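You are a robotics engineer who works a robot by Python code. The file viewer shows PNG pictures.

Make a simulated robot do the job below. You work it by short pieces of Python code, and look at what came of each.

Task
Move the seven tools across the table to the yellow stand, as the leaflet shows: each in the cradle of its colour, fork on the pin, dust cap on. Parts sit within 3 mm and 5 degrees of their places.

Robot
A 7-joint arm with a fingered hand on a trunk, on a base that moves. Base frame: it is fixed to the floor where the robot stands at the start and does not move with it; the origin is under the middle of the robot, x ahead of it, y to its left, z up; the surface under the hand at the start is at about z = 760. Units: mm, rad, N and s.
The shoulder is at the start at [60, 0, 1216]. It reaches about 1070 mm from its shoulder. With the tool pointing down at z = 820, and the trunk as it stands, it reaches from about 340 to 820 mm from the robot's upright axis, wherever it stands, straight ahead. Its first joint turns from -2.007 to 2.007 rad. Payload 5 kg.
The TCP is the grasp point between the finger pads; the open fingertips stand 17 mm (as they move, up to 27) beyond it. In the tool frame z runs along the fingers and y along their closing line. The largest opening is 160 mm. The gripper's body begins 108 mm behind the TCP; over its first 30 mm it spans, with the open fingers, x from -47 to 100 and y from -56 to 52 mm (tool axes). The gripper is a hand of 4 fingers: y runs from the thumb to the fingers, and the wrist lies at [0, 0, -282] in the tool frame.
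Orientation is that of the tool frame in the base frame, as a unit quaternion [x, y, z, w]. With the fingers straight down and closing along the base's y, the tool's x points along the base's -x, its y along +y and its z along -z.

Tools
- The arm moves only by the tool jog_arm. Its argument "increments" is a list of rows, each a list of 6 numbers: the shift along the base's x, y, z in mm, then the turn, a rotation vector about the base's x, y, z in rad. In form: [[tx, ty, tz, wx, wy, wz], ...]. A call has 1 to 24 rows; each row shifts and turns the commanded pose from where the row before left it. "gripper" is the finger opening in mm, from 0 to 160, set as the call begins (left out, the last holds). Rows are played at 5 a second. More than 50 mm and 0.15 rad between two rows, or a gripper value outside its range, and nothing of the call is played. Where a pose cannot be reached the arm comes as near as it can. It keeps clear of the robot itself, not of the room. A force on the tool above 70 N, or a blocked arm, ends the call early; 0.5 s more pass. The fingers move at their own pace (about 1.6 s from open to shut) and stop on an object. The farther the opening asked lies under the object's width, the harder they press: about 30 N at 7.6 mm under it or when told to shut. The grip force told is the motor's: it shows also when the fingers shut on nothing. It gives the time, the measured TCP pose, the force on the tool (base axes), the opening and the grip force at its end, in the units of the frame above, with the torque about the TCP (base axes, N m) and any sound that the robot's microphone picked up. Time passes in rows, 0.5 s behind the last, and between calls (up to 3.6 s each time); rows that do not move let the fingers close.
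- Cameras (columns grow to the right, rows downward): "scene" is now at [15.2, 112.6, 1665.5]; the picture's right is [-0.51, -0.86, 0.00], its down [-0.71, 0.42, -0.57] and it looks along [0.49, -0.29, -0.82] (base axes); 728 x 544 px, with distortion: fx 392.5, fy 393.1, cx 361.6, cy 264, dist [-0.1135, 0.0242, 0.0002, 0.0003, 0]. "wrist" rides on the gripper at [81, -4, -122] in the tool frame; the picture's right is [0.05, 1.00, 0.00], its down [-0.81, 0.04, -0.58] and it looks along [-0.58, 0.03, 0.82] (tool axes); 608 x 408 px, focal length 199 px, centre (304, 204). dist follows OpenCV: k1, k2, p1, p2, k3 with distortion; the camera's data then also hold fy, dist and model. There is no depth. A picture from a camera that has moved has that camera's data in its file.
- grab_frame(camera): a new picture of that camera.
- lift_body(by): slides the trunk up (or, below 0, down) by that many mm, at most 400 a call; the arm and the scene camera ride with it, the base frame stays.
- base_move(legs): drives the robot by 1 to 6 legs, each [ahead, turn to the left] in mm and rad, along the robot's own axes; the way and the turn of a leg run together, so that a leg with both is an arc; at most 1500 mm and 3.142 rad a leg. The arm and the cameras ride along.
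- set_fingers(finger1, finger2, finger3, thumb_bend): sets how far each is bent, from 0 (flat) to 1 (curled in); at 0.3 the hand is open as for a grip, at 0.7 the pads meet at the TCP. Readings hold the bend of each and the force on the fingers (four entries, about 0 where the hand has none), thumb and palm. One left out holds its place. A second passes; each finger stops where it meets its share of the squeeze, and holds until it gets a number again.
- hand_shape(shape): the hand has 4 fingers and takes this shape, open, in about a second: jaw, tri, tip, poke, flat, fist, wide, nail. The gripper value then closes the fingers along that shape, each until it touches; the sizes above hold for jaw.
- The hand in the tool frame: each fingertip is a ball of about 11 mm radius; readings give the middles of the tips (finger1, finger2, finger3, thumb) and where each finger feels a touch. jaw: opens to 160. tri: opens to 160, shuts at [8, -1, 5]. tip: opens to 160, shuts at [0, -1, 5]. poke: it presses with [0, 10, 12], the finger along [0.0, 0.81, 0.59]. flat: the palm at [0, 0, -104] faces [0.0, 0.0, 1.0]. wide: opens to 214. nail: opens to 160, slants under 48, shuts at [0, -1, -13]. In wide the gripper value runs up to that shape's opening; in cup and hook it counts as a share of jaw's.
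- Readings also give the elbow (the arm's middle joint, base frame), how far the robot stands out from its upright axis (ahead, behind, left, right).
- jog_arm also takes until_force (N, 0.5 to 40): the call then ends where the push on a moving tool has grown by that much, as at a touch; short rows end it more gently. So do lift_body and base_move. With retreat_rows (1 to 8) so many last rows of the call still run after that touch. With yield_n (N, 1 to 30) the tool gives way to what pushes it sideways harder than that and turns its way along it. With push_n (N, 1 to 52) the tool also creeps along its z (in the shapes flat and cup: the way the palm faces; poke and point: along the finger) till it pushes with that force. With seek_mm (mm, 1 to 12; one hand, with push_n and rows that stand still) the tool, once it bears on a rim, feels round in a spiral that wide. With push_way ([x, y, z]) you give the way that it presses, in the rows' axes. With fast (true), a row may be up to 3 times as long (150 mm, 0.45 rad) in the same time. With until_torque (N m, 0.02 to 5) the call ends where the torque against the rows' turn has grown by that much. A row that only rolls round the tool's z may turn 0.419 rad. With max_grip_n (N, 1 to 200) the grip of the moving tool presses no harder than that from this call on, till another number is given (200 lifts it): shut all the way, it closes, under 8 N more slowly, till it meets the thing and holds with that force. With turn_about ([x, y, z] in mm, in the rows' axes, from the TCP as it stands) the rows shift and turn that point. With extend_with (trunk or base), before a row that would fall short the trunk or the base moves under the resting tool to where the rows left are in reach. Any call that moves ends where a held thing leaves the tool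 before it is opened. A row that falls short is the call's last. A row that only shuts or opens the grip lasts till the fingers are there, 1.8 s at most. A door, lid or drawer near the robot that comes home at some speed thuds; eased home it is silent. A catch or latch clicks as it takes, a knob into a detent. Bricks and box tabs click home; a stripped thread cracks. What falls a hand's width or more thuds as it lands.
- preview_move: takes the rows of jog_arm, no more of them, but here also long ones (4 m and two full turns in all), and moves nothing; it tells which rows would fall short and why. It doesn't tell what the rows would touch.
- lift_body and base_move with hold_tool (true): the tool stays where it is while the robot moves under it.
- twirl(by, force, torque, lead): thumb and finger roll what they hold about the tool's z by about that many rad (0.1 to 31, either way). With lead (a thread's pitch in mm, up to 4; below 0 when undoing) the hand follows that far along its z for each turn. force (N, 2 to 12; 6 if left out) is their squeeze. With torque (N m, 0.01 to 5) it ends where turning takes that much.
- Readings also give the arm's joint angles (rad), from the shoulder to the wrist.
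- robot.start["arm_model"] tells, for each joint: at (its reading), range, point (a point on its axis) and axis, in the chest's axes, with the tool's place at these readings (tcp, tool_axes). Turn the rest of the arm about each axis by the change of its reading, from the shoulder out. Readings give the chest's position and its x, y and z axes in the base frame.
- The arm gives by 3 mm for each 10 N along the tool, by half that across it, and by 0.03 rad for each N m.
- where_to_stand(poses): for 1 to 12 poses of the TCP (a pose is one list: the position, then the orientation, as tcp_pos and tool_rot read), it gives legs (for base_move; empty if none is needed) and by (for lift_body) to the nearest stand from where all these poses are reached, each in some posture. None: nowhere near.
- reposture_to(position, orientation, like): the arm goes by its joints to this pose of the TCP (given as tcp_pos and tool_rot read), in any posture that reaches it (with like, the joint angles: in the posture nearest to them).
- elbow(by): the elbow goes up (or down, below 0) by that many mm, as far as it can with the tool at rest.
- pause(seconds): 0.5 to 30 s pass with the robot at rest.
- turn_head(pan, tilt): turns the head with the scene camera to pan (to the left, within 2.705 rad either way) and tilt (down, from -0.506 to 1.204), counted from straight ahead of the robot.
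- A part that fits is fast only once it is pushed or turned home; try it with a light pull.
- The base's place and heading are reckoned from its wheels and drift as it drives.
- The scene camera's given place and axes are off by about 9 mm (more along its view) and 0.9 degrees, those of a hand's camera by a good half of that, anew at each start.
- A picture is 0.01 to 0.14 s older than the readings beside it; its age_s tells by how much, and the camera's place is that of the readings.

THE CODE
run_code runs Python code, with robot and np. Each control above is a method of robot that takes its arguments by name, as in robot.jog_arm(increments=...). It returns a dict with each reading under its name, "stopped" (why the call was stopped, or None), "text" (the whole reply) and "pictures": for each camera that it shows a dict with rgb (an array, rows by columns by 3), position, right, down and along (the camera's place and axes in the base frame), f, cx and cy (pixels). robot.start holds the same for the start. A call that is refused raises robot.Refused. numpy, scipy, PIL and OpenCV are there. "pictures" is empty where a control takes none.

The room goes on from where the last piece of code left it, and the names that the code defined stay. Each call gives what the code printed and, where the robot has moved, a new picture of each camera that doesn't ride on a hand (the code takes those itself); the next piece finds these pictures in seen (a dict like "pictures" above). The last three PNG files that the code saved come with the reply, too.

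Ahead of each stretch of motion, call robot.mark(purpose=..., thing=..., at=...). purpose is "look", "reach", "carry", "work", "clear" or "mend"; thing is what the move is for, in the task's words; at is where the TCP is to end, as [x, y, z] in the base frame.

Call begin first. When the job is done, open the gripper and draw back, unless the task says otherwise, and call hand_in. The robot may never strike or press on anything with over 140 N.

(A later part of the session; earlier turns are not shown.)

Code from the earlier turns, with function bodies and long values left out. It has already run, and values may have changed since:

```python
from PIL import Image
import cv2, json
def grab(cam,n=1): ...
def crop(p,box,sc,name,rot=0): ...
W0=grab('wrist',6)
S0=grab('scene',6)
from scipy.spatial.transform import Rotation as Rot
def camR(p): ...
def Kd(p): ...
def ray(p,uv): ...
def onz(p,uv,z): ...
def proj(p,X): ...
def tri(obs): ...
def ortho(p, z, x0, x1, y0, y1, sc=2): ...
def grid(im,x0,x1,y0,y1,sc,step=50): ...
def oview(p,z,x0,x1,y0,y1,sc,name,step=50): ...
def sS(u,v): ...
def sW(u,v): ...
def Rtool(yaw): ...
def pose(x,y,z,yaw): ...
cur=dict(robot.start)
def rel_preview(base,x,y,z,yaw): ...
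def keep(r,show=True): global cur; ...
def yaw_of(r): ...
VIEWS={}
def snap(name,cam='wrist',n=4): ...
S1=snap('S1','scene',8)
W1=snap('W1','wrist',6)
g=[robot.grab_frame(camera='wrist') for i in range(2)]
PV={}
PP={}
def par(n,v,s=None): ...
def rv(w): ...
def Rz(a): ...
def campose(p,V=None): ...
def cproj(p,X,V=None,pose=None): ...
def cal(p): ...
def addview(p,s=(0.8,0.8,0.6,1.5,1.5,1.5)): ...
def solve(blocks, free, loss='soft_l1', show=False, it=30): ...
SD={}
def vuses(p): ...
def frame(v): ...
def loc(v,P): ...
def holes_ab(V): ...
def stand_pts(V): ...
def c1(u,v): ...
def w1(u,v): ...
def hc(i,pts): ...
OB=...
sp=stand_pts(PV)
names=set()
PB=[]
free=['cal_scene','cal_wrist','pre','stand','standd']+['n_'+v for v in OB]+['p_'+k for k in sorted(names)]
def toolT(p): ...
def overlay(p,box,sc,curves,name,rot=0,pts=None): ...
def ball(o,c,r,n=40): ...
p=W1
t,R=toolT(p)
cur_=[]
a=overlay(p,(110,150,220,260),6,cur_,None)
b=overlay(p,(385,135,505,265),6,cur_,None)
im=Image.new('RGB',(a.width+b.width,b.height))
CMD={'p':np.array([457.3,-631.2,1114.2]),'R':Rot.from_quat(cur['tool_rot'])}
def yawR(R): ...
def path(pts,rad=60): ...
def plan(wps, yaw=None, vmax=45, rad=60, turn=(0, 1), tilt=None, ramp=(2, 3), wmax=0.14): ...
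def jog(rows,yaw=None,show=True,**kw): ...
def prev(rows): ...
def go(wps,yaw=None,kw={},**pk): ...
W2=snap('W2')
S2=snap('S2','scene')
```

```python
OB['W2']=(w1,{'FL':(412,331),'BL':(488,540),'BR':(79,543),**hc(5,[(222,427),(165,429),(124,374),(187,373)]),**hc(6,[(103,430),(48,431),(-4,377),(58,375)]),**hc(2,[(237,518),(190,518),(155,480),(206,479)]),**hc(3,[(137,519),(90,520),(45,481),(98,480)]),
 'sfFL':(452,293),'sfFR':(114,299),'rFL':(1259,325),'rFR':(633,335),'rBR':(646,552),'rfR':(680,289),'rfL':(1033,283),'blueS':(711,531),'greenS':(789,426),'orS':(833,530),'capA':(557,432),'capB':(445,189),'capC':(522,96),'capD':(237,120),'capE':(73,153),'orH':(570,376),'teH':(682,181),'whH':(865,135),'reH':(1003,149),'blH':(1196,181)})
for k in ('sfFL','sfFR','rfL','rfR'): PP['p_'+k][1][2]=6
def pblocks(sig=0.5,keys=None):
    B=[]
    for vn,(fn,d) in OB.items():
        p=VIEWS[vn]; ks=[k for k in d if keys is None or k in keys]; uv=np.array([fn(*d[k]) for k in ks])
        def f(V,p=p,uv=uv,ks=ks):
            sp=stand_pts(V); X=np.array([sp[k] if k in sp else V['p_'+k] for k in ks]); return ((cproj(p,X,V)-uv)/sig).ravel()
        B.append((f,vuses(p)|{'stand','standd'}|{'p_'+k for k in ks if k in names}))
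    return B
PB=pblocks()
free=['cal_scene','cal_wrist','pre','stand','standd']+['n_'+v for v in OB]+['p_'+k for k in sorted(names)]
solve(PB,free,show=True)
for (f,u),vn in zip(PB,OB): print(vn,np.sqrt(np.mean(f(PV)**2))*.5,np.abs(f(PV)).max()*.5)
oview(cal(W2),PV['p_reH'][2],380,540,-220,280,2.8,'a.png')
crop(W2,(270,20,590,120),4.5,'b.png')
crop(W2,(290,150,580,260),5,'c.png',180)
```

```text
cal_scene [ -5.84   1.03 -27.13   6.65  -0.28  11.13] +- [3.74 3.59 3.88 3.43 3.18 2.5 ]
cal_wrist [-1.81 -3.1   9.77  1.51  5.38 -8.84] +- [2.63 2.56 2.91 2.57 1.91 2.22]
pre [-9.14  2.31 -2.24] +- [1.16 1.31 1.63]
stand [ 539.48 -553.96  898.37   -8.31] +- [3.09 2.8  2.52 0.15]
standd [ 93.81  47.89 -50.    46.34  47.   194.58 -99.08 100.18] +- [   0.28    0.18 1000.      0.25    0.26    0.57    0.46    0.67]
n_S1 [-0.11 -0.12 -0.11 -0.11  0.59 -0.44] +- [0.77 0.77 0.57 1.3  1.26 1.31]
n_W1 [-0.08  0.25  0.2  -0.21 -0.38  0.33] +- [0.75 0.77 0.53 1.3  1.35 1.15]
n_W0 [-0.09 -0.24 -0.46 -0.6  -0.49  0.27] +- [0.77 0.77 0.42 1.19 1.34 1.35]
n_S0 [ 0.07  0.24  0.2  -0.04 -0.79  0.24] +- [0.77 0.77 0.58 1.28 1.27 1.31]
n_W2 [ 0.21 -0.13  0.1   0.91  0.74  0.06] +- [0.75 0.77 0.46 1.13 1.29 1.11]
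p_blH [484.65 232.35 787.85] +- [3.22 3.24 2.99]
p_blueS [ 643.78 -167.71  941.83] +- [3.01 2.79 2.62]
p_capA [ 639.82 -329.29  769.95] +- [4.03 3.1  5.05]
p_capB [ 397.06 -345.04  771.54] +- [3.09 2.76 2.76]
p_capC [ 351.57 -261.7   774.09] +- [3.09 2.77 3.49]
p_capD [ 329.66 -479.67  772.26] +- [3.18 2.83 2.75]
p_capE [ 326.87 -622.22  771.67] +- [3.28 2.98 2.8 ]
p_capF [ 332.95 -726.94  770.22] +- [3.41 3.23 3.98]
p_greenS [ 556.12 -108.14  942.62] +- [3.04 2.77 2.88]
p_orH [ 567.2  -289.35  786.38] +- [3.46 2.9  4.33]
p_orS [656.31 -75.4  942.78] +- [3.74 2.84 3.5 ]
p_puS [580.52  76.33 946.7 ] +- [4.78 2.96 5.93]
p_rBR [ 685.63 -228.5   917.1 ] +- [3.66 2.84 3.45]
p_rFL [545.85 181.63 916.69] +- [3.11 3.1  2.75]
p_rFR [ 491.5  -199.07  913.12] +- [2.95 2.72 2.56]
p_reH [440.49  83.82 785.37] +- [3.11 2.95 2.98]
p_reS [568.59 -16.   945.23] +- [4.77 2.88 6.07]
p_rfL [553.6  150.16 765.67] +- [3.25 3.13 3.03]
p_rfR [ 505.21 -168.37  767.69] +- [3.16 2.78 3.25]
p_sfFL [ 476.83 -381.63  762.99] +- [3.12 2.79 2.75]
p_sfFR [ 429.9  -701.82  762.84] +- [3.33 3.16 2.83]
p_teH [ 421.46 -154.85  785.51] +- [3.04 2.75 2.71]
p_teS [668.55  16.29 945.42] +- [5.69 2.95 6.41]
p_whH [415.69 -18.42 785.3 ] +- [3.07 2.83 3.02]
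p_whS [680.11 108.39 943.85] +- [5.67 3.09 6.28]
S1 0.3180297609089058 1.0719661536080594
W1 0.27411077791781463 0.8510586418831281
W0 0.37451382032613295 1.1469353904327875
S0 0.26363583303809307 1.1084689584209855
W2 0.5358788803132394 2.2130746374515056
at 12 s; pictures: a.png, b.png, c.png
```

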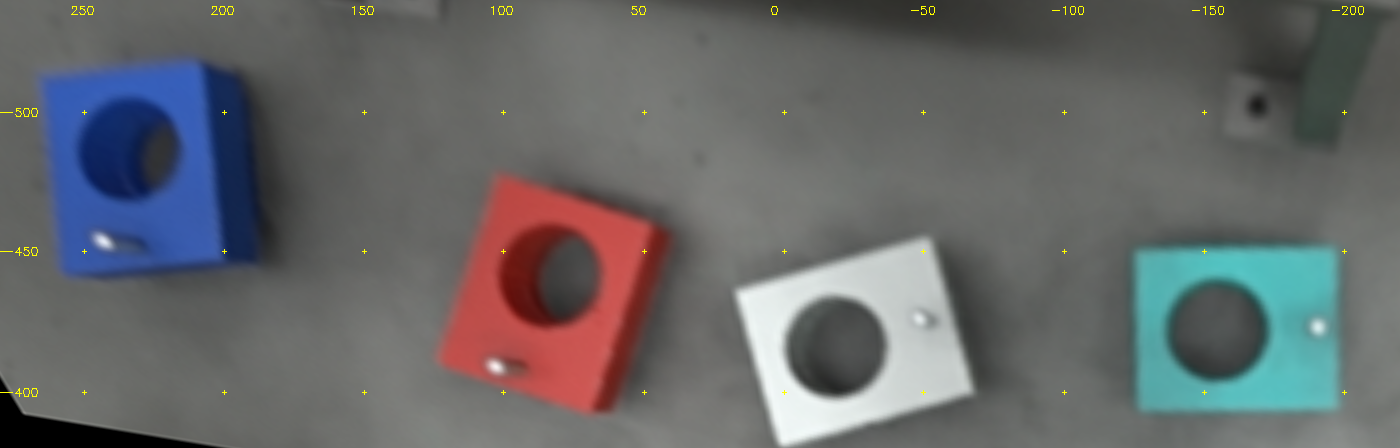

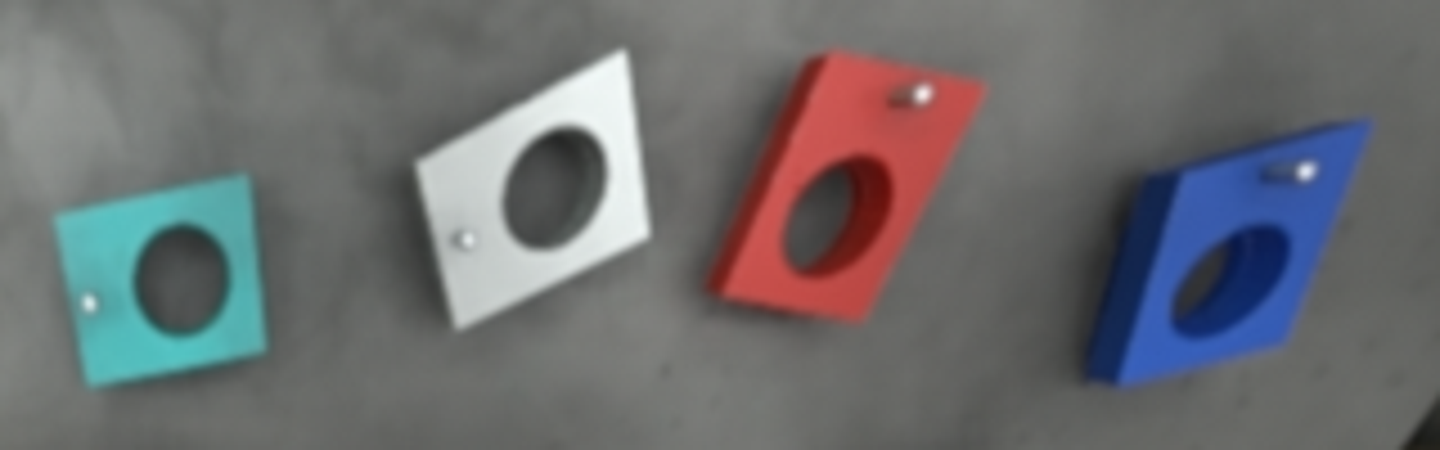

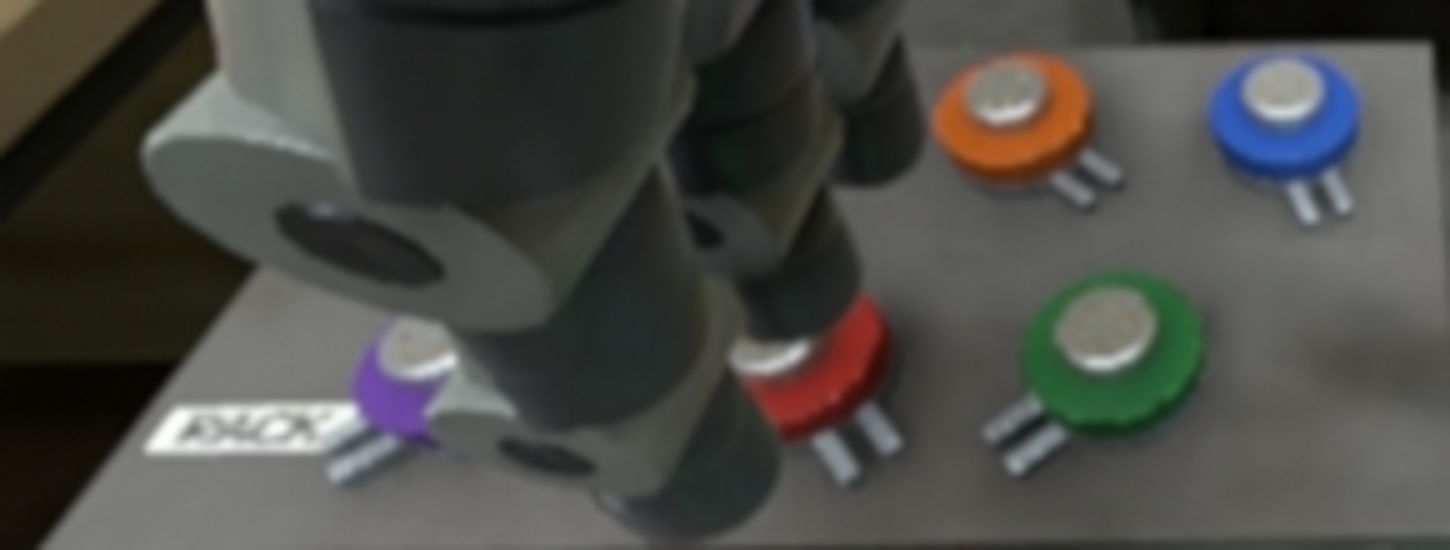

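```python
from scipy.ndimage import map_coordinates, gaussian_filter1d
PP['cal_scene'][1][2]=22; PP['cal_wrist'][1][2]=10
def frame(v):
    R=Rz(np.radians(v[3]))
    if len(v)>4: R=rv([np.radians(v[4]),np.radians(v[5]),0])@R
    return np.array(v[:3]),R
def seg(a,b,n,out,m=0.12):
    t=np.linspace(m,1-m,n)[:,None]; a=np.array(a,float);b=np.array(b,float); d=(b-a)/np.linalg.norm(b-a)
    return np.stack([a+(b-a)*t,np.tile(d,(n,1)),np.tile(np.array(out,float),(n,1))],1)
def rect(a0,a1,b0,b1,z,n,sg=1,m=0.12):
    return np.concatenate([seg((a0,b0,z),(a0,b1,z),n,(-sg,0,0),m),seg((a1,b0,z),(a1,b1,z),n,(sg,0,0),m),seg((a0,b0,z),(a1,b0,z),n,(0,-sg,0),m),seg((a0,b1,z),(a1,b1,z),n,(0,sg,0),m)])
def circ(r,z,n,sg=1,c=(0,0)):
    t=np.arange(n)*2*np.pi/n; e=np.c_[np.cos(t),np.sin(t),0*t]
    return np.stack([e*r+[c[0],c[1],z],np.c_[-np.sin(t),np.cos(t),0*t],e*sg],1)
def place(v,C):
    o,R=frame(v); C=C@R.T; C[:,0]+=o; return C
def stand_c(V):
    d=V['standd']; C=[rect(a-d[3]/2,a+d[3]/2,b-d[4]/2,b+d[4]/2,0,6,-1,0.18) for a,b in holes_ab(V)]
    C.append(rect(d[6],d[7],-d[5],d[5],0,20,1,0.08)); return place(V['stand'],np.concatenate(C))
par('crd',[29,43,29,18],[3,3,3,3])   # back, front, half width, bore radius
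def cradle_c(V,n):
    d=V['crd']; return place(V[n],np.concatenate([rect(-d[1],d[0],-d[2],d[2],0,9),circ(d[3],0,28,-1)]))
HUE={'red':(0,12),'orange':(24,12),'yellow':(54,12),'green':(135,22),'teal':(176,16),'blue':(222,18),'purple':(270,20)}
def iscol(c,name):
    c=np.asarray(c,np.float32).reshape(-1,1,3); h=cv2.cvtColor(np.clip(c,0,255)/255,cv2.COLOR_RGB2HSV).reshape(-1,3)
    if name=='white': return (h[:,1]<0.15)&(h[:,2]>0.62)
    if name=='steel': return (h[:,1]<0.25)&(h[:,2]>0.35)
    if name=='dark': return (h[:,1]<0.35)&(h[:,2]<0.45)
    if name=='any': return np.ones(len(h),bool)
    m,w=HUE[name]; return (np.abs((h[:,0]-m+180)%360-180)<w)&(h[:,1]>0.35)&(h[:,2]>(0.5 if name=='yellow' else 0.2))
def edges(p,C,col,r=2.5,minc=12,mask=None,pose=None,outcol=None):
    if 'f32' not in p: p['f32']=p['rgb'].astype(np.float32)
    pose=pose or campose(p); o,R=pose
    uv=cproj(p,C[:,0],pose=pose); t=cproj(p,C[:,0]+C[:,1]*.1,pose=pose)-uv; t/=np.linalg.norm(t,axis=1)[:,None]
    n=np.c_[t[:,1],-t[:,0]]; n*=np.sign(((cproj(p,C[:,0]+C[:,2]*.1,pose=pose)-uv)*n).sum(1))[:,None]
    s=np.arange(-r-3,r+3.01,.25); H,W=p['rgb'].shape[:2]
    Q=uv[:,None,None]+n[:,None,None]*s[None,:,None,None]+t[:,None,None]*np.array([-.8,0,.8])[None,None,:,None]
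    pr=np.stack([map_coordinates(p['f32'][...,k],[Q[...,1],Q[...,0]],order=1,mode='nearest') for k in range(3)],-1).mean(2)
    g=gaussian_filter1d(pr,2.2,axis=1,order=1)*4; gm=np.linalg.norm(g,axis=2)
    ok=np.zeros(len(uv),bool); off=np.zeros(len(uv)); cam=(C[:,0]-o)@R
    for i in range(len(uv)):
        if cam[i,2]<20 or not(3<uv[i,0]<W-4 and 3<uv[i,1]<H-4) or np.hypot(*cam[i,:2])/cam[i,2]>1.9: continue
        if mask is not None and mask[int(uv[i,1]+.5),int(uv[i,0]+.5)]: continue
        G=gm[i]; k=np.where((G[1:-1]>=G[:-2])&(G[1:-1]>G[2:])&(np.abs(s[1:-1])<=r)&(G[1:-1]>minc))[0]+1
        if len(k)==0: continue
        k=k[iscol(pr[i,np.maximum(k-7,0)],col)]
        if outcol is not None and len(k): k=k[outcol(pr[i,np.minimum(k+7,len(s)-1)])]
        if len(k)==0: continue
        k=k[np.argmax(G[k]*np.exp(-.5*(s[k]/r)**2))]
        off[i]=s[k]+.25*.5*(G[k-1]-G[k+1])/(G[k-1]-2*G[k]+G[k+1]); ok[i]=True
    return ok,uv+n*off[:,None],n
def eblock(p,fn,uses,col,r=2.5,sig=0.3,sel=None,**k):
    ok,uv,n=edges(p,fn(PV),col,r,**k)
    if sel is not None: ok&=sel
    uv=uv[ok];n=n[ok]; bn='b_'+p['cam']
    def f(V): return (((cproj(p,fn(V)[ok,0],V)-uv)*n).sum(1)+V[bn][0])/sig
    f.uv=uv; f.p=p; f.sig=sig; f.fn=fn
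    return (f,vuses(p)|set(uses)|{bn})
par('b_scene',[0],[0.15]); par('b_wrist',[0],[0.15])
TS=[1e3,1e3,1e3,1e3,1e-6,1e-6]
CR0={'blue':('blH',4),'red':('reH',-17),'white':('whH',106),'teal':('teH',90),'orange':('orH',80)}
for c,(k,y) in CR0.items(): par('c_'+c,[*PV['p_'+k][:2],785.5,y,0,0],TS)
par('zc',[785.5]); par('zcap',[772]); par('capd',[17.5],[3]); par('zstud',[943]); par('studd',[12.5],[3])
CAPS='ABCDEF'
for k in CAPS: par('cap'+k,PV['p_cap'+k][:2])
TOOL0={'blue':'blueS','green':'greenS','orange':'orS','purple':'puS','red':'reS','teal':'teS','white':'whS'}
for c,k in TOOL0.items(): par('s_'+c,PV['p_'+k][:2])
def ontable(V,n):
    V=dict(V); v=V[n].copy(); v[2]=V['zc'][0]; V[n]=v; return V
def cap_c(V,k): return circ(V['capd'][0],V['zcap'][0],24,1,V['cap'+k])
def stud_c(V,c): return circ(V['studd'][0],V['zstud'][0],20,1,V['s_'+c])
def far(p,C):  # the rim's side whose wall is hidden from the camera
    return ((C[:,0]-campose(p)[0])*C[:,2]).sum(1)>0
def scene_blocks(views,r,skip=()):
    B=[]
    for vn in views:
        p=VIEWS[vn]; m=p.get('mask')
        B.append(eblock(p,stand_c,['stand','standd'],'yellow',r,mask=m))
        for c in CR0:
            if ('c_'+c) in skip: continue
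            B.append(eblock(p,lambda V,c=c:cradle_c(ontable(V,'c_'+c),'c_'+c),['c_'+c,'crd','zc'],c,r,mask=m))
    return [b for b in B if len(b[0].uv)>5]
def polymask(p,polys,sc=1):
    m=np.zeros(p['rgb'].shape[:2],np.uint8)
    for q in polys: cv2.fillPoly(m,[np.round(np.array(q)/sc).astype(np.int32)],1)
    return m.astype(bool)
MOPEN=polymask(W1,[[(150,897),(200,560),(270,430),(340,372),(400,375),(430,415),(430,600),(490,897)],[(810,897),(860,500),(890,430),(925,345),(975,322),(1100,375),(1220,490),(1337,860),(1337,897)]],2.2)
for v in ('W0','W1','W2'): VIEWS[v]['mask']=MOPEN
S0['mask']=polymask(S0,[[(365,205),(400,90),(415,0),(590,0),(545,130),(500,400),(490,544),(360,544),(395,330),(410,215)]])
S1['mask']=polymask(S1,[[(524,195),(600,130),(728,0),(728,260),(600,450),(470,420),(505,350),(575,255),(560,225),(535,235)]])
BASE=['S0','W0','S1','W1','W2']
other=[k for k in sorted(names) if not k.endswith('H')]
for r in (3,2,1.5):
    B=scene_blocks(BASE,r)
    free=['cal_scene','cal_wrist','f_scene','f_wrist','b_scene','b_wrist','pre','stand','standd','crd','zc']+['n_'+v for v in BASE]+['c_'+c for c in CR0]+['p_'+k for k in other]
    solve(B+pblocks(0.8,other),free,show=(r==1.5),it=8)
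for f,u in B: print(f.p['name'],[k for k in u if k[:2] in('c_','st')][:1],len(f.uv),'%.2f'%(np.sqrt(np.mean(f(PV)**2))*f.sig),end='; ')
def showfit(p,B,box,sc,name,rot=0,extra=[]):
    cs=[];pts=[]
    for f,u in B:
        if f.p is p:
            C=f.fn(PV); pts+=list(f.uv)
            for c in C: cs.append((cproj(p,[c[0]-c[1]*1.5,c[0]+c[1]*1.5]),(0,255,0)))
    return overlay(p,box,sc,cs+extra,name,rot,pts)
showfit(W2,B,(0,0,608,270),2.4,'a.png'); showfit(S1,B,(160,190,600,400),3.3,'b.png')
```

```text
cal_scene [ -5.6    7.66 -29.58  13.15  -1.    11.16] +- [2.7  2.55 4.95 1.7  1.97 2.21]
cal_wrist [ -1.25  -3.24   5.95   1.5    4.74 -10.04] +- [2.4  2.44 3.54 1.52 1.59 2.01]
f_scene [-1.8] +- [2.67]
f_wrist [3.23] +- [2.03]
b_scene [0.18] +- [0.03]
b_wrist [0.42] +- [0.04]
pre [-9.43  2.41 -1.45] +- [0.96 1.08 1.38]
stand [ 538.66 -553.92  900.53   -8.29] +- [3.05 2.56 2.89 0.13]
standd [ 93.77  47.94 -50.    48.9   49.04 194.45 -99.77  99.73] +- [   0.23    0.13 1000.      0.22    0.21    0.48    0.27    0.31]
crd [28.52 42.51 28.56 18.86] +- [0.12 0.14 0.11 0.09]
zc [785.43] +- [2.87]
n_S0 [ 0.16  0.44 -0.13  0.2  -0.56  0.19] +- [0.76 0.77 0.53 1.2  1.2  1.25]
n_W0 [-0.18 -0.43 -0.48 -0.08 -0.37  0.78] +- [0.76 0.77 0.36 0.91 1.04 1.26]
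n_S1 [-0.13 -0.34  0.1  -0.29  0.14 -0.38] +- [0.76 0.77 0.53 1.21 1.18 1.25]
n_W1 [-0.01  0.12  0.64 -1.03 -0.39 -0.12] +- [0.75 0.78 0.4  0.97 1.15 1.  ]
n_W2 [ 0.16  0.22 -0.24  1.11  0.73  0.04] +- [0.75 0.77 0.38 0.89 1.04 0.99]
c_blue [485.28 236.11 785.5    6.21   0.     0.  ] +- [   3.06    2.72 1000.      0.24    0.      0.  ]
c_red [439.95  85.26 785.5  -18.     0.     0.  ] +- [   3.      2.56 1000.      0.22    0.      0.  ]
c_white [414.41 -16.96 785.5  105.71   0.     0.  ] +- [   2.98    2.49 1000.      0.22    0.      0.  ]
c_teal [ 420.77 -153.87  785.5    90.74    0.      0.  ] +- [   2.97    2.44 1000.      0.2     0.      0.  ]
c_orange [ 568.64 -289.25  785.5    78.08    0.      0.  ] +- [   2.97    2.46 1000.      0.27    0.      0.  ]
p_blueS [ 642.84 -166.54  942.97] +- [3.05 2.64 3.07]
p_capA [ 638.92 -328.54  771.85] +- [5.11 3.34 7.31]
p_capB [ 395.52 -344.75  772.9 ] +- [3.1  2.57 3.38]
p_capC [ 349.85 -261.22  776.02] +- [3.1  2.62 4.71]
p_capD [ 328.08 -479.46  773.87] +- [3.2  2.68 3.33]
p_capE [ 325.35 -622.17  773.32] +- [3.31 2.93 3.36]
p_capF [ 331.51 -727.    772.44] +- [3.47 3.37 5.22]
p_greenS [ 554.73 -106.87  943.8 ] +- [3.23 2.63 3.64]
p_orS [656.87 -73.85 942.59] +- [4.62 2.74 4.73]
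p_puS [582.78  78.67 942.99] +- [6.76 2.98 8.7 ]
p_rBR [ 685.61 -227.59  917.63] +- [4.51 2.72 4.64]
p_rFL [544.04 183.32 917.86] +- [3.11 3.06 3.19]
p_rFR [ 489.91 -198.19  914.38] +- [2.96 2.54 3.03]
p_reS [570.89 -14.54 941.51] +- [6.84 2.85 9.02]
p_rfL [552.41 151.98 766.01] +- [3.26 3.1  3.39]
p_rfR [ 504.64 -167.53  767.61] +- [3.25 2.63 3.93]
p_sfFL [ 475.61 -381.4   764.17] +- [3.13 2.62 3.25]
p_sfFR [ 428.78 -702.32  763.97] +- [3.34 3.24 3.3 ]
p_teS [672.01  18.16 942.01] +- [8.27 2.93 9.44]
p_whS [683.48 111.16 940.5 ] +- [8.16 3.19 9.16]
S0 ['c_blue'] 64 0.07; S0 ['c_red'] 64 0.09; S0 ['c_white'] 63 0.11; S0 ['c_teal'] 63 0.06; S0 ['c_orange'] 64 0.08; W0 ['standd'] 216 0.11; W0 ['c_blue'] 64 0.17; W0 ['c_red'] 63 0.10; W0 ['c_white'] 64 0.18; W0 ['c_teal'] 64 0.10; W0 ['c_orange'] 64 0.07; S1 ['standd'] 204 0.15; S1 ['c_blue'] 64 0.10; S1 ['c_red'] 64 0.09; S1 ['c_white'] 64 0.08; S1 ['c_teal'] 63 0.11; S1 ['c_orange'] 64 0.10; W1 ['standd'] 205 0.17; W1 ['c_teal'] 62 0.11; W2 ['standd'] 160 0.12; W2 ['c_blue'] 64 0.14; W2 ['c_red'] 64 0.13; W2 ['c_white'] 64 0.13; W2 ['c_teal'] 63 0.13; W2 ['c_orange'] 63 0.11;
at 12 s; pictures: a.png, b.png
```

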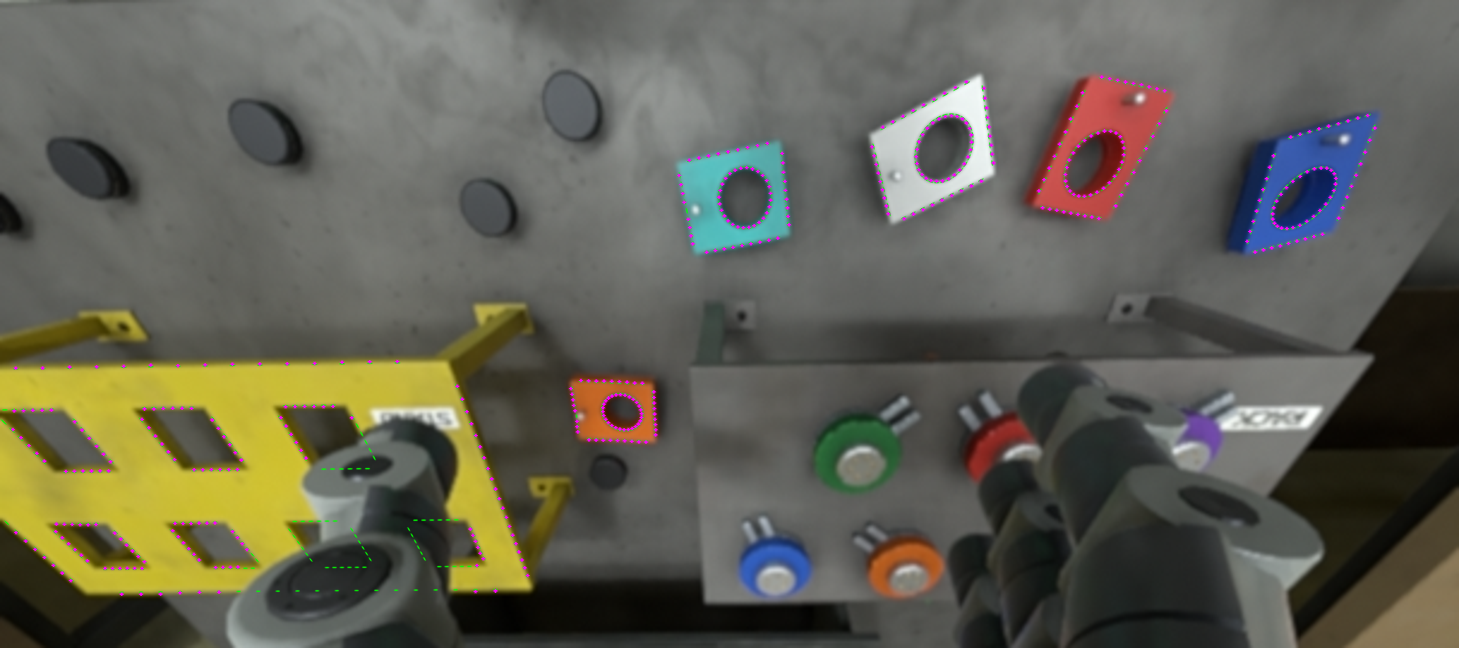

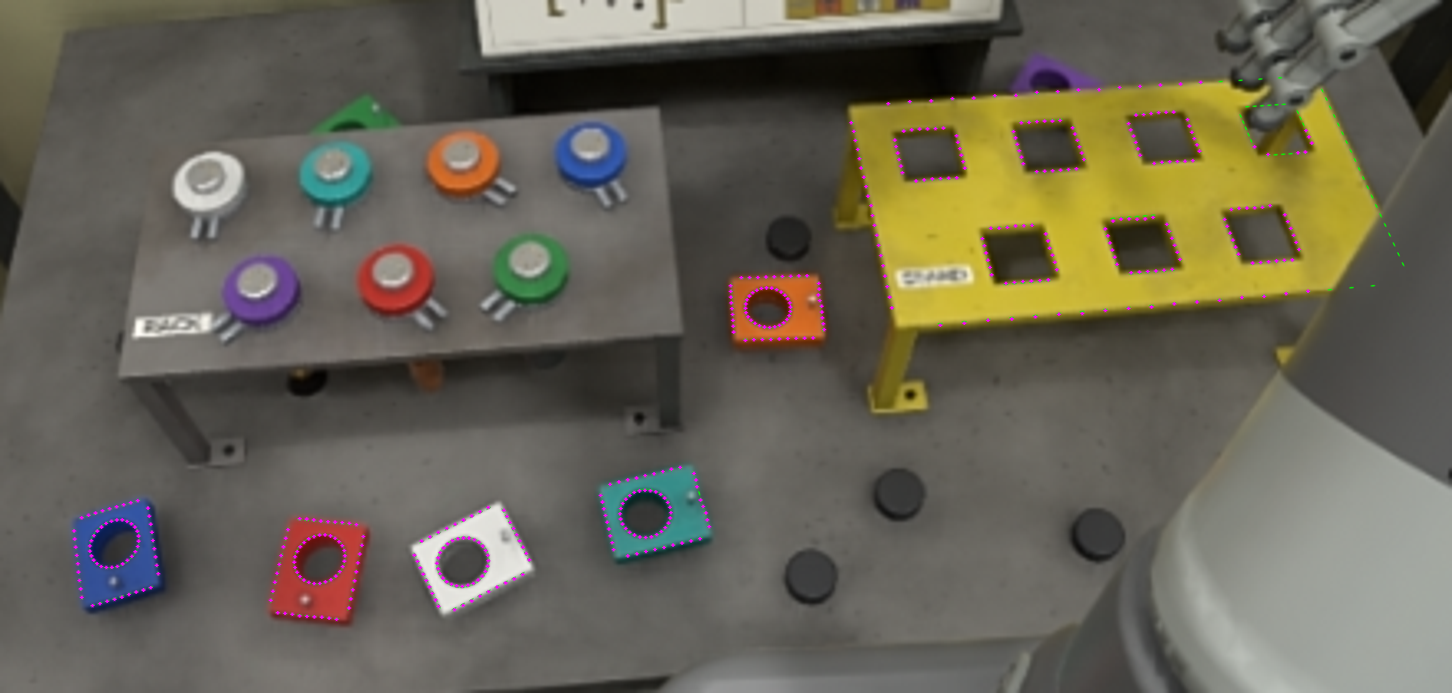

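```python
import inspect
GAM=2.2
def edges(p,C,col,r=2.5,minc=10,mask=None,pose=None,outcol=None):
    if 'f32' not in p: p['f32']=p['rgb'].astype(np.float32)
    pose=pose or campose(p); o,R=pose
    uv=cproj(p,C[:,0],pose=pose); t=cproj(p,C[:,0]+C[:,1]*.1,pose=pose)-uv; t/=np.linalg.norm(t,axis=1)[:,None]
    n=np.c_[t[:,1],-t[:,0]]; n*=np.sign(((cproj(p,C[:,0]+C[:,2]*.1,pose=pose)-uv)*n).sum(1))[:,None]
    s=np.arange(-r-4,r+4.01,.25); H,W=p['rgb'].shape[:2]
    Q=uv[:,None,None]+n[:,None,None]*s[None,:,None,None]+t[:,None,None]*np.array([-.8,0,.8])[None,None,:,None]
    if 'lin' not in p: p['lin']=(p['f32']/255)**GAM
    lin=np.stack([map_coordinates(p['lin'][...,k],[Q[...,1],Q[...,0]],order=1,mode='nearest') for k in range(3)],-1).mean(2)
    pr=255*lin**(1/GAM)
    gm=np.linalg.norm(gaussian_filter1d(pr,2.2,axis=1,order=1)*4,axis=2)
    gl=np.linalg.norm(gaussian_filter1d(lin,2.2,axis=1,order=1),axis=2)
    ok=np.zeros(len(uv),bool); off=np.zeros(len(uv)); cam=(C[:,0]-o)@R
    for i in range(len(uv)):
        if cam[i,2]<20 or not(3<uv[i,0]<W-4 and 3<uv[i,1]<H-4) or np.hypot(*cam[i,:2])/cam[i,2]>1.9: continue
        if mask is not None and mask[int(uv[i,1]+.5),int(uv[i,0]+.5)]: continue
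        G=gl[i]; k=np.where((G[1:-1]>=G[:-2])&(G[1:-1]>G[2:])&(np.abs(s[1:-1])<=r)&(gm[i,1:-1]>minc))[0]+1
        if len(k)==0: continue
        k=k[iscol(pr[i,np.maximum(k-7,0)],col)]
        if outcol is not None and len(k): k=k[outcol(pr[i,np.minimum(k+7,len(s)-1)])]
        if len(k)==0: continue
        k=k[np.argmax(gm[i,k]*np.exp(-.5*(s[k]/r)**2))]
        off[i]=s[k]+.25*.5*(G[k-1]-G[k+1])/(G[k-1]-2*G[k]+G[k+1]); ok[i]=True
    return ok,uv+n*off[:,None],n
par('f_wrist',[0,0,0],[0.5,0.4,0.4]); par('f_scene',[0,0,0],[0.5,0.4,0.4])
def cproj(p,X,V=None,pose=None):
    V=V or PV
    o,R=pose or campose(p,V); c=(np.asarray(X,float)-o)@R
    K,d=Kd(p); xn=c[...,0]/c[...,2]; yn=c[...,1]/c[...,2]; r2=xn**2+yn**2
    F=V['f_'+p['cam']]; k=(1+d[0]*r2+d[1]*r2**2); fs=1+F[0]/1000
    return np.stack([fs*K[0,0]*(xn*k+2*d[2]*xn*yn+d[3]*(r2+2*xn*xn))+K[0,2]+F[1],fs*K[1,1]*(yn*k+d[2]*(r2+2*yn*yn)+2*d[3]*xn*yn)+K[1,2]+F[2]],-1)
def cal(p):
    o,R=campose(p); q=dict(p); F=PV['f_'+p['cam']]; fs=1+F[0]/1000
    q.update(position=o,right=R[:,0],down=R[:,1],along=R[:,2],f=p['f']*fs,fy=p.get('fy',p['f'])*fs,cx=p['cx']+F[1],cy=p['cy']+F[2]); return q
for r in (2,1.5):
    B=scene_blocks(BASE,r,); 
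    solve(B+pblocks(0.8,other),free,it=8)
for n in free[:17]: print(n,PV[n],SD[n])
print(np.sqrt(np.mean(np.concatenate([f(PV) for f,u in B])**2))*.3)
p=W2; cur_=[]
tipsm=(W0['tips']+W1['tips']+W2['tips'])/3; print(tipsm)
def tool_of(p,V=None):  # tool pose that goes with the camera's own reading
    V=V or PV
    R=p['R0']@MOUNT_R.T; o=np.array(p['position'])-R@MOUNT_P
    n=V.get('n_'+p['name'])
    if n is not None:
        dR=rv(n[3:]/1000); o=p['tcp']+dR@(o-p['tcp'])+n[:3]; R=dR@R
    return o,R
ms=[(np.array(VIEWS[v]['position'])-VIEWS[v]['tcp'])@toolT(VIEWS[v])[1] for v in ('W0','W1','W2')]; print(ms)
MOUNT_P=np.array([81.3,-3.6,-122.0]); MOUNT_R=Rot.from_matrix([toolT(VIEWS[v])[1].T@camR(VIEWS[v]) for v in ('W0','W1','W2')]).mean().as_matrix()
t,R=tool_of(p)
for tip in tipsm: cur_.append((cproj(p,ball(campose(p)[0],t+R@tip,11)),(0,255,255)))
a=overlay(p,(110,150,220,260),6,cur_,None); b=overlay(p,(385,135,505,265),6,cur_,None)
im=Image.new('RGB',(a.width+b.width,b.height)); im.paste(a,(0,0)); im.paste(b,(a.width,0)); im.save('a.png')
```

```text
cal_scene [ -4.86   7.4  -31.27  13.13  -1.68  11.82] [2.73 2.55 4.27 1.87 2.06 2.21]
cal_wrist [-1.9  -3.2   7.57  2.56  4.37 -9.82] [2.4  2.43 3.5  1.33 1.58 2.01]
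f_scene [-0.07  0.02 -0.  ] [0.5  0.38 0.39]
f_wrist [ 0.08 -0.4  -0.3 ] [0.49 0.19 0.28]
b_scene [0.04] [0.03]
b_wrist [0.21] [0.04]
pre [-9.59  2.39 -1.5 ] [0.96 1.08 1.38]
stand [ 538.84 -554.06  900.24   -8.27] [3.06 2.57 2.89 0.13]
standd [ 93.81  47.89 -50.    49.19  49.33 194.29 -99.52  99.53] [   0.23    0.13 1000.      0.22    0.21    0.48    0.27    0.31]
crd [28.45 42.4  28.49 19.06] [0.12 0.14 0.11 0.09]
zc [785.33] [2.87]
n_S0 [ 0.07  0.44 -0.13  0.31 -0.74  0.16] [0.76 0.77 0.53 1.2  1.2  1.25]
n_W0 [-0.09 -0.43 -0.53 -0.31 -0.52  0.67] [0.76 0.77 0.36 0.91 1.04 1.26]
n_S1 [-0.04 -0.33  0.11 -0.43  0.28 -0.35] [0.76 0.77 0.53 1.21 1.18 1.25]
n_W1 [-0.06  0.12  0.57 -0.97 -0.13 -0.1 ] [0.75 0.78 0.4  0.97 1.15 1.  ]
n_W2 [ 0.12  0.2  -0.12  1.32  0.64  0.11] [0.75 0.77 0.38 0.9  1.04 0.99]
c_blue [485.71 236.13 785.5    5.97   0.     0.  ] [   3.06    2.72 1000.      0.24    0.      0.  ]
0.10222420253661786
[[ 30.37  89.6    5.83]
 [ -0.33  89.63   6.33]
 [-30.2   89.83   5.57]
 [ -0.4  -91.9    4.3 ]]
[array([  81.21,   -3.44, -122.3 ]), array([  81.87,   -2.31, -121.79]), array([  80.1 ,   -4.12, -123.03])]
at 12 s; pictures: a.png
```

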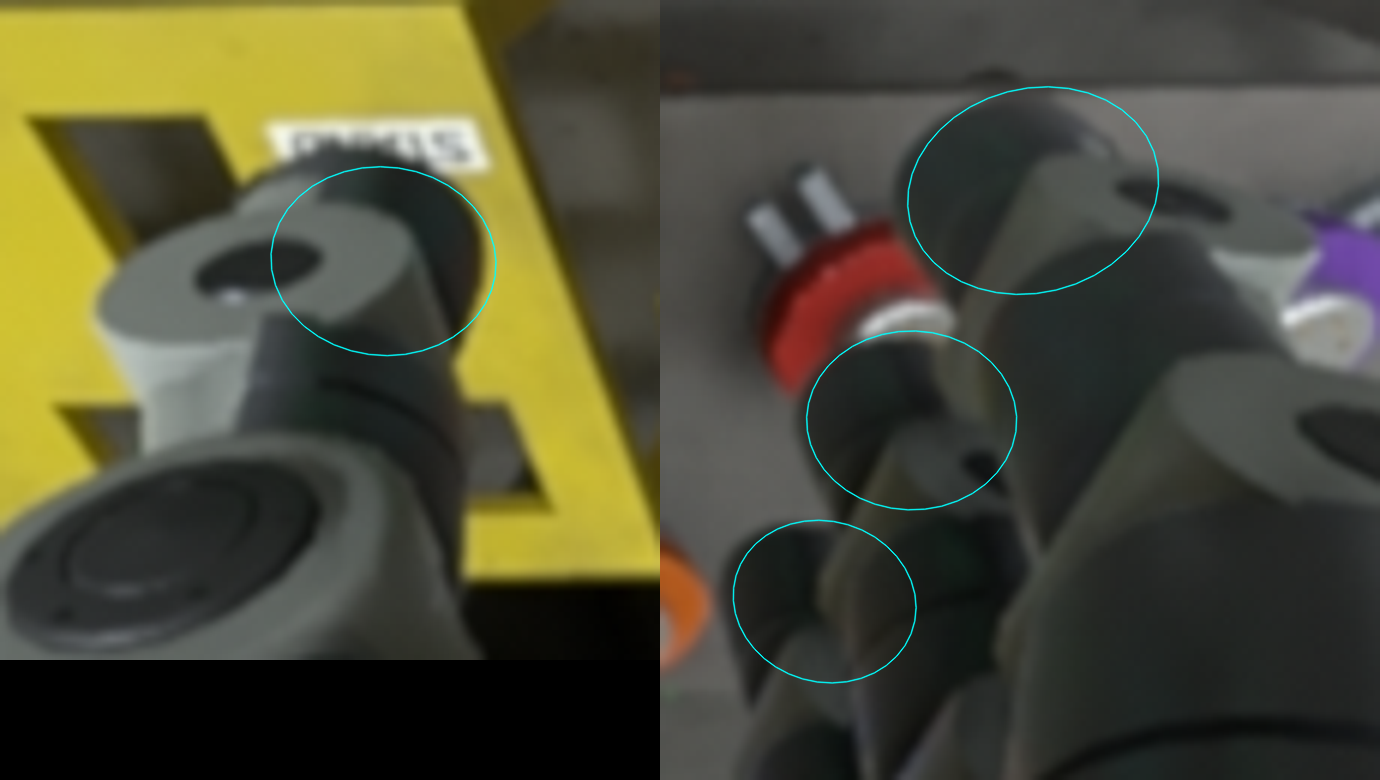

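```python
g=loc(PV['c_red'],[-7,0,0]); print(g)
robot.mark(purpose='reach',thing='red cradle',at=[g[0],g[1],795])
r=go([(g[0],g[1],960),(g[0],g[1],850)],yaw=np.radians(PV['c_red'][3]),rad=90,kw=dict(gripper=82))
print(r['fingertips'],r['chest position'])
W3=snap('W3'); addview(W3); S3=snap('S3','scene'); addview(S3)
crop(W3,(0,0,608,408),2.2,'b.png')
```

```text
[433.59  87.31 785.5 ]
t 15.0 tcp [434.1, 88.1, 849.7] yaw -18.1 F [0.0, -0.8, -0.4] T [0.03, 0.01, -0.03] gap 81.4 grip 0.1 stop None
   cmd [433.59  87.31 850.  ] -18.1 meas-cmd [ 0.51  0.79 -0.3 ] [-1.35  4.26  0.82] q [-0.737, 0.771, 0.304, 1.976, -0.614, 0.543, -0.199]
[[30.7, 51.0, 7.2], [-0.8, 50.8, 7.3], [-30.5, 51.0, 7.2], [0.7, -53.4, 4.4]] [35.4, -249.5, 1216.6]
at 15 s; pictures: scene, b.png
```

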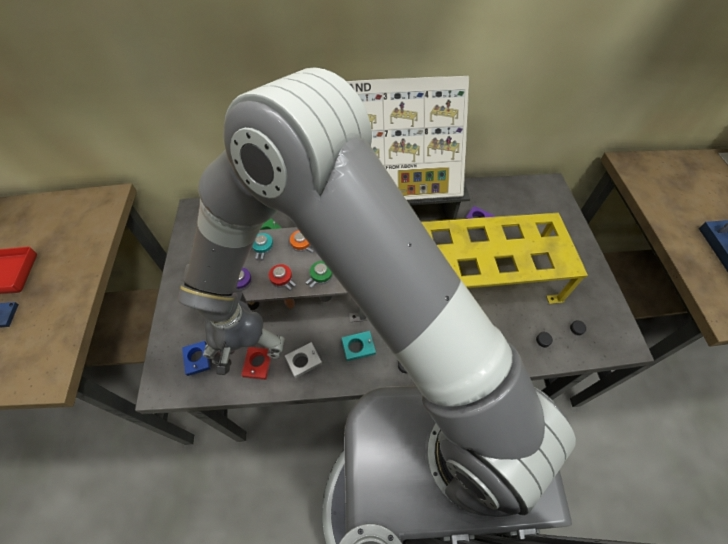

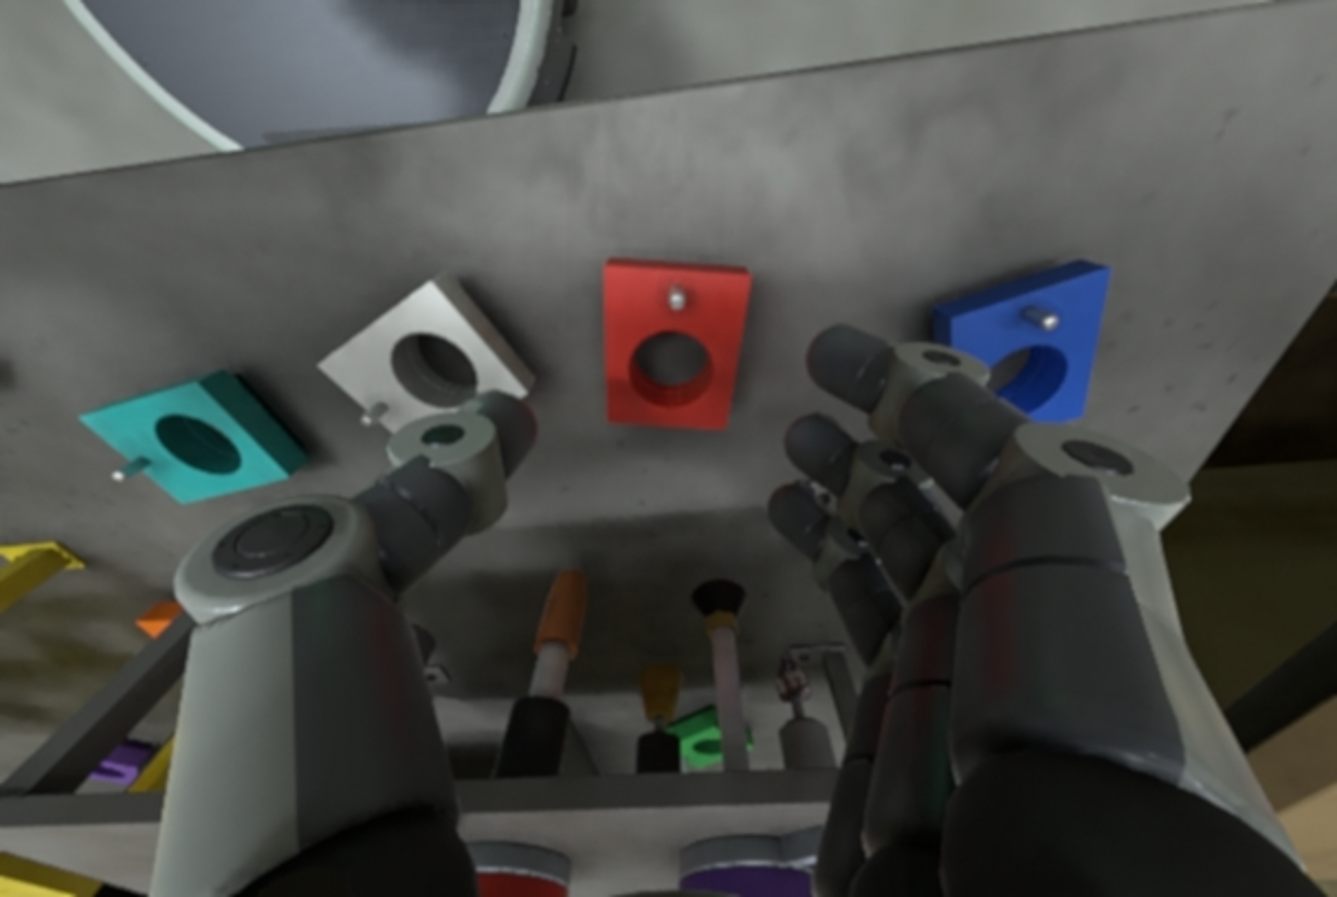

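```python
W3['mask']=polymask(W3,[[(150,897),(170,570),(350,490),(385,440),(470,385),(540,410),(510,520),(420,610),(480,897)],[(810,897),(850,650),(760,510),(800,340),(840,318),(990,360),(1200,490),(1337,860),(1337,897)]],2.2)
S3['mask']=polymask(S3,[[(178,310),(200,180),(225,100),(310,62),(375,110),(420,215),(520,370),(580,420),(570,520),(440,500),(410,385),(300,225),(255,250),(250,310),(290,340),(280,362),(235,380),(205,372)]])
BASE=['S0','W0','S1','W1','W2','W3','S3']
def refit(r,show=True,extra=[],xfree=[]):
    global B
    free=['cal_scene','cal_wrist','f_scene','f_wrist','b_scene','b_wrist','pre','stand','standd','crd','zc']+['n_'+v for v in BASE]+['c_'+c for c in CR0]+['p_'+k for k in other]
    B=scene_blocks(BASE,r); solve(B+pblocks(0.8,other)+extra,free+xfree,it=8)
    if show:
        for n in free:
            if n[:2]!='p_': print(n,PV[n],SD[n])
        print(np.sqrt(np.mean(np.concatenate([f(PV) for f,u in B])**2))*.3)
refit(3,False); refit(1.5)
showfit(W3,B,(20,100,520,240),2.9,'a.png')
crop(W3,(200,240,420,408),6,'b.png',180)
# knuckle discs lie on the side faces of the thumb (x=+13) and finger 1 (x=+42)
def on_tool_x(p,uv,x):
    t,R=tool_of(p); q=cal(p); o=(q['position']-t)@R; v=ray(q,uv)[0]@R; return o+v*(x-o[0])/v[0]
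for nm,uv,x in [('thumb1',(443,434),12),('thumb2',(272,541),14),('f1 a',(941,358),41),('f1 b',(1098,458),42)]: print(nm,on_tool_x(W3,w1(*uv),x))
```

```text
cal_scene [ -5.19   7.33 -32.79  13.62  -3.06  10.38] [2.59 2.41 3.73 1.63 1.64 1.61]
cal_wrist [ -1.33  -2.03   8.26   2.59   5.46 -11.37] [2.23 2.3  3.28 1.16 1.22 1.49]
f_scene [-0.09 -0.04 -0.02] [0.5  0.37 0.38]
f_wrist [-0.   -0.44 -0.44] [0.49 0.18 0.26]
b_scene [-0.01] [0.02]
b_wrist [0.14] [0.03]
pre [-10.05   2.62  -1.3 ] [0.85 0.97 1.27]
stand [ 540.76 -553.28  899.98   -8.16] [2.8  2.32 2.87 0.09]
standd [ 93.99  48.   -50.    49.01  49.17 194.8  -99.86  99.97] [   0.14    0.09 1000.      0.15    0.15    0.3     0.18    0.22]
crd [28.71 42.62 28.7  18.97] [0.08 0.09 0.07 0.05]
zc [784.87] [2.85]
n_S0 [ 0.03  0.47 -0.08  0.57 -0.69  0.2 ] [0.75 0.76 0.51 1.1  1.1  1.19]
n_W0 [-0.04 -0.46 -0.37 -0.21 -0.45  0.63] [0.75 0.76 0.33 0.8  0.99 1.21]
n_S1 [ 0.13 -0.27  0.02 -0.3   0.2  -0.1 ] [0.66 0.65 0.45 0.98 1.02 0.97]
n_W1 [ 0.07  0.03  0.68 -0.88 -0.14 -0.01] [0.73 0.7  0.38 0.88 1.12 0.86]
n_W2 [-0.6   1.11  0.    1.5   0.91  0.18] [0.48 0.48 0.32 0.78 0.97 0.82]
n_W3 [ 0.54 -0.81 -0.37 -0.42 -0.23 -0.01] [0.68 0.66 0.43 0.82 1.15 0.84]
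n_S3 [-0.13 -0.06  0.04 -0.35 -0.07 -0.24] [0.67 0.65 0.45 0.98 1.03 0.97]
c_blue [485.94 238.54 785.5    6.1    0.     0.  ] [   2.65    2.31 1000.      0.17    0.      0.  ]
c_red [440.67  87.08 785.5  -18.03   0.     0.  ] [   2.66    2.28 1000.      0.15    0.      0.  ]
c_white [415.32 -15.38 785.5  105.9    0.     0.  ] [   2.68    2.28 1000.      0.17    0.      0.  ]
c_teal [ 421.92 -152.61  785.5    90.87    0.      0.  ] [   2.69    2.28 1000.      0.15    0.      0.  ]
c_orange [ 570.26 -287.93  785.5    78.13    0.      0.  ] [   2.68    2.26 1000.      0.25    0.      0.  ]
0.10236602512710337
thumb1 [ 12.   -59.65 -18.99]
thumb2 [ 14.   -73.22 -58.83]
f1 a [ 41.    60.2  -19.41]
f1 b [ 42.    64.09 -59.21]
at 15 s; pictures: a.png, b.png
```

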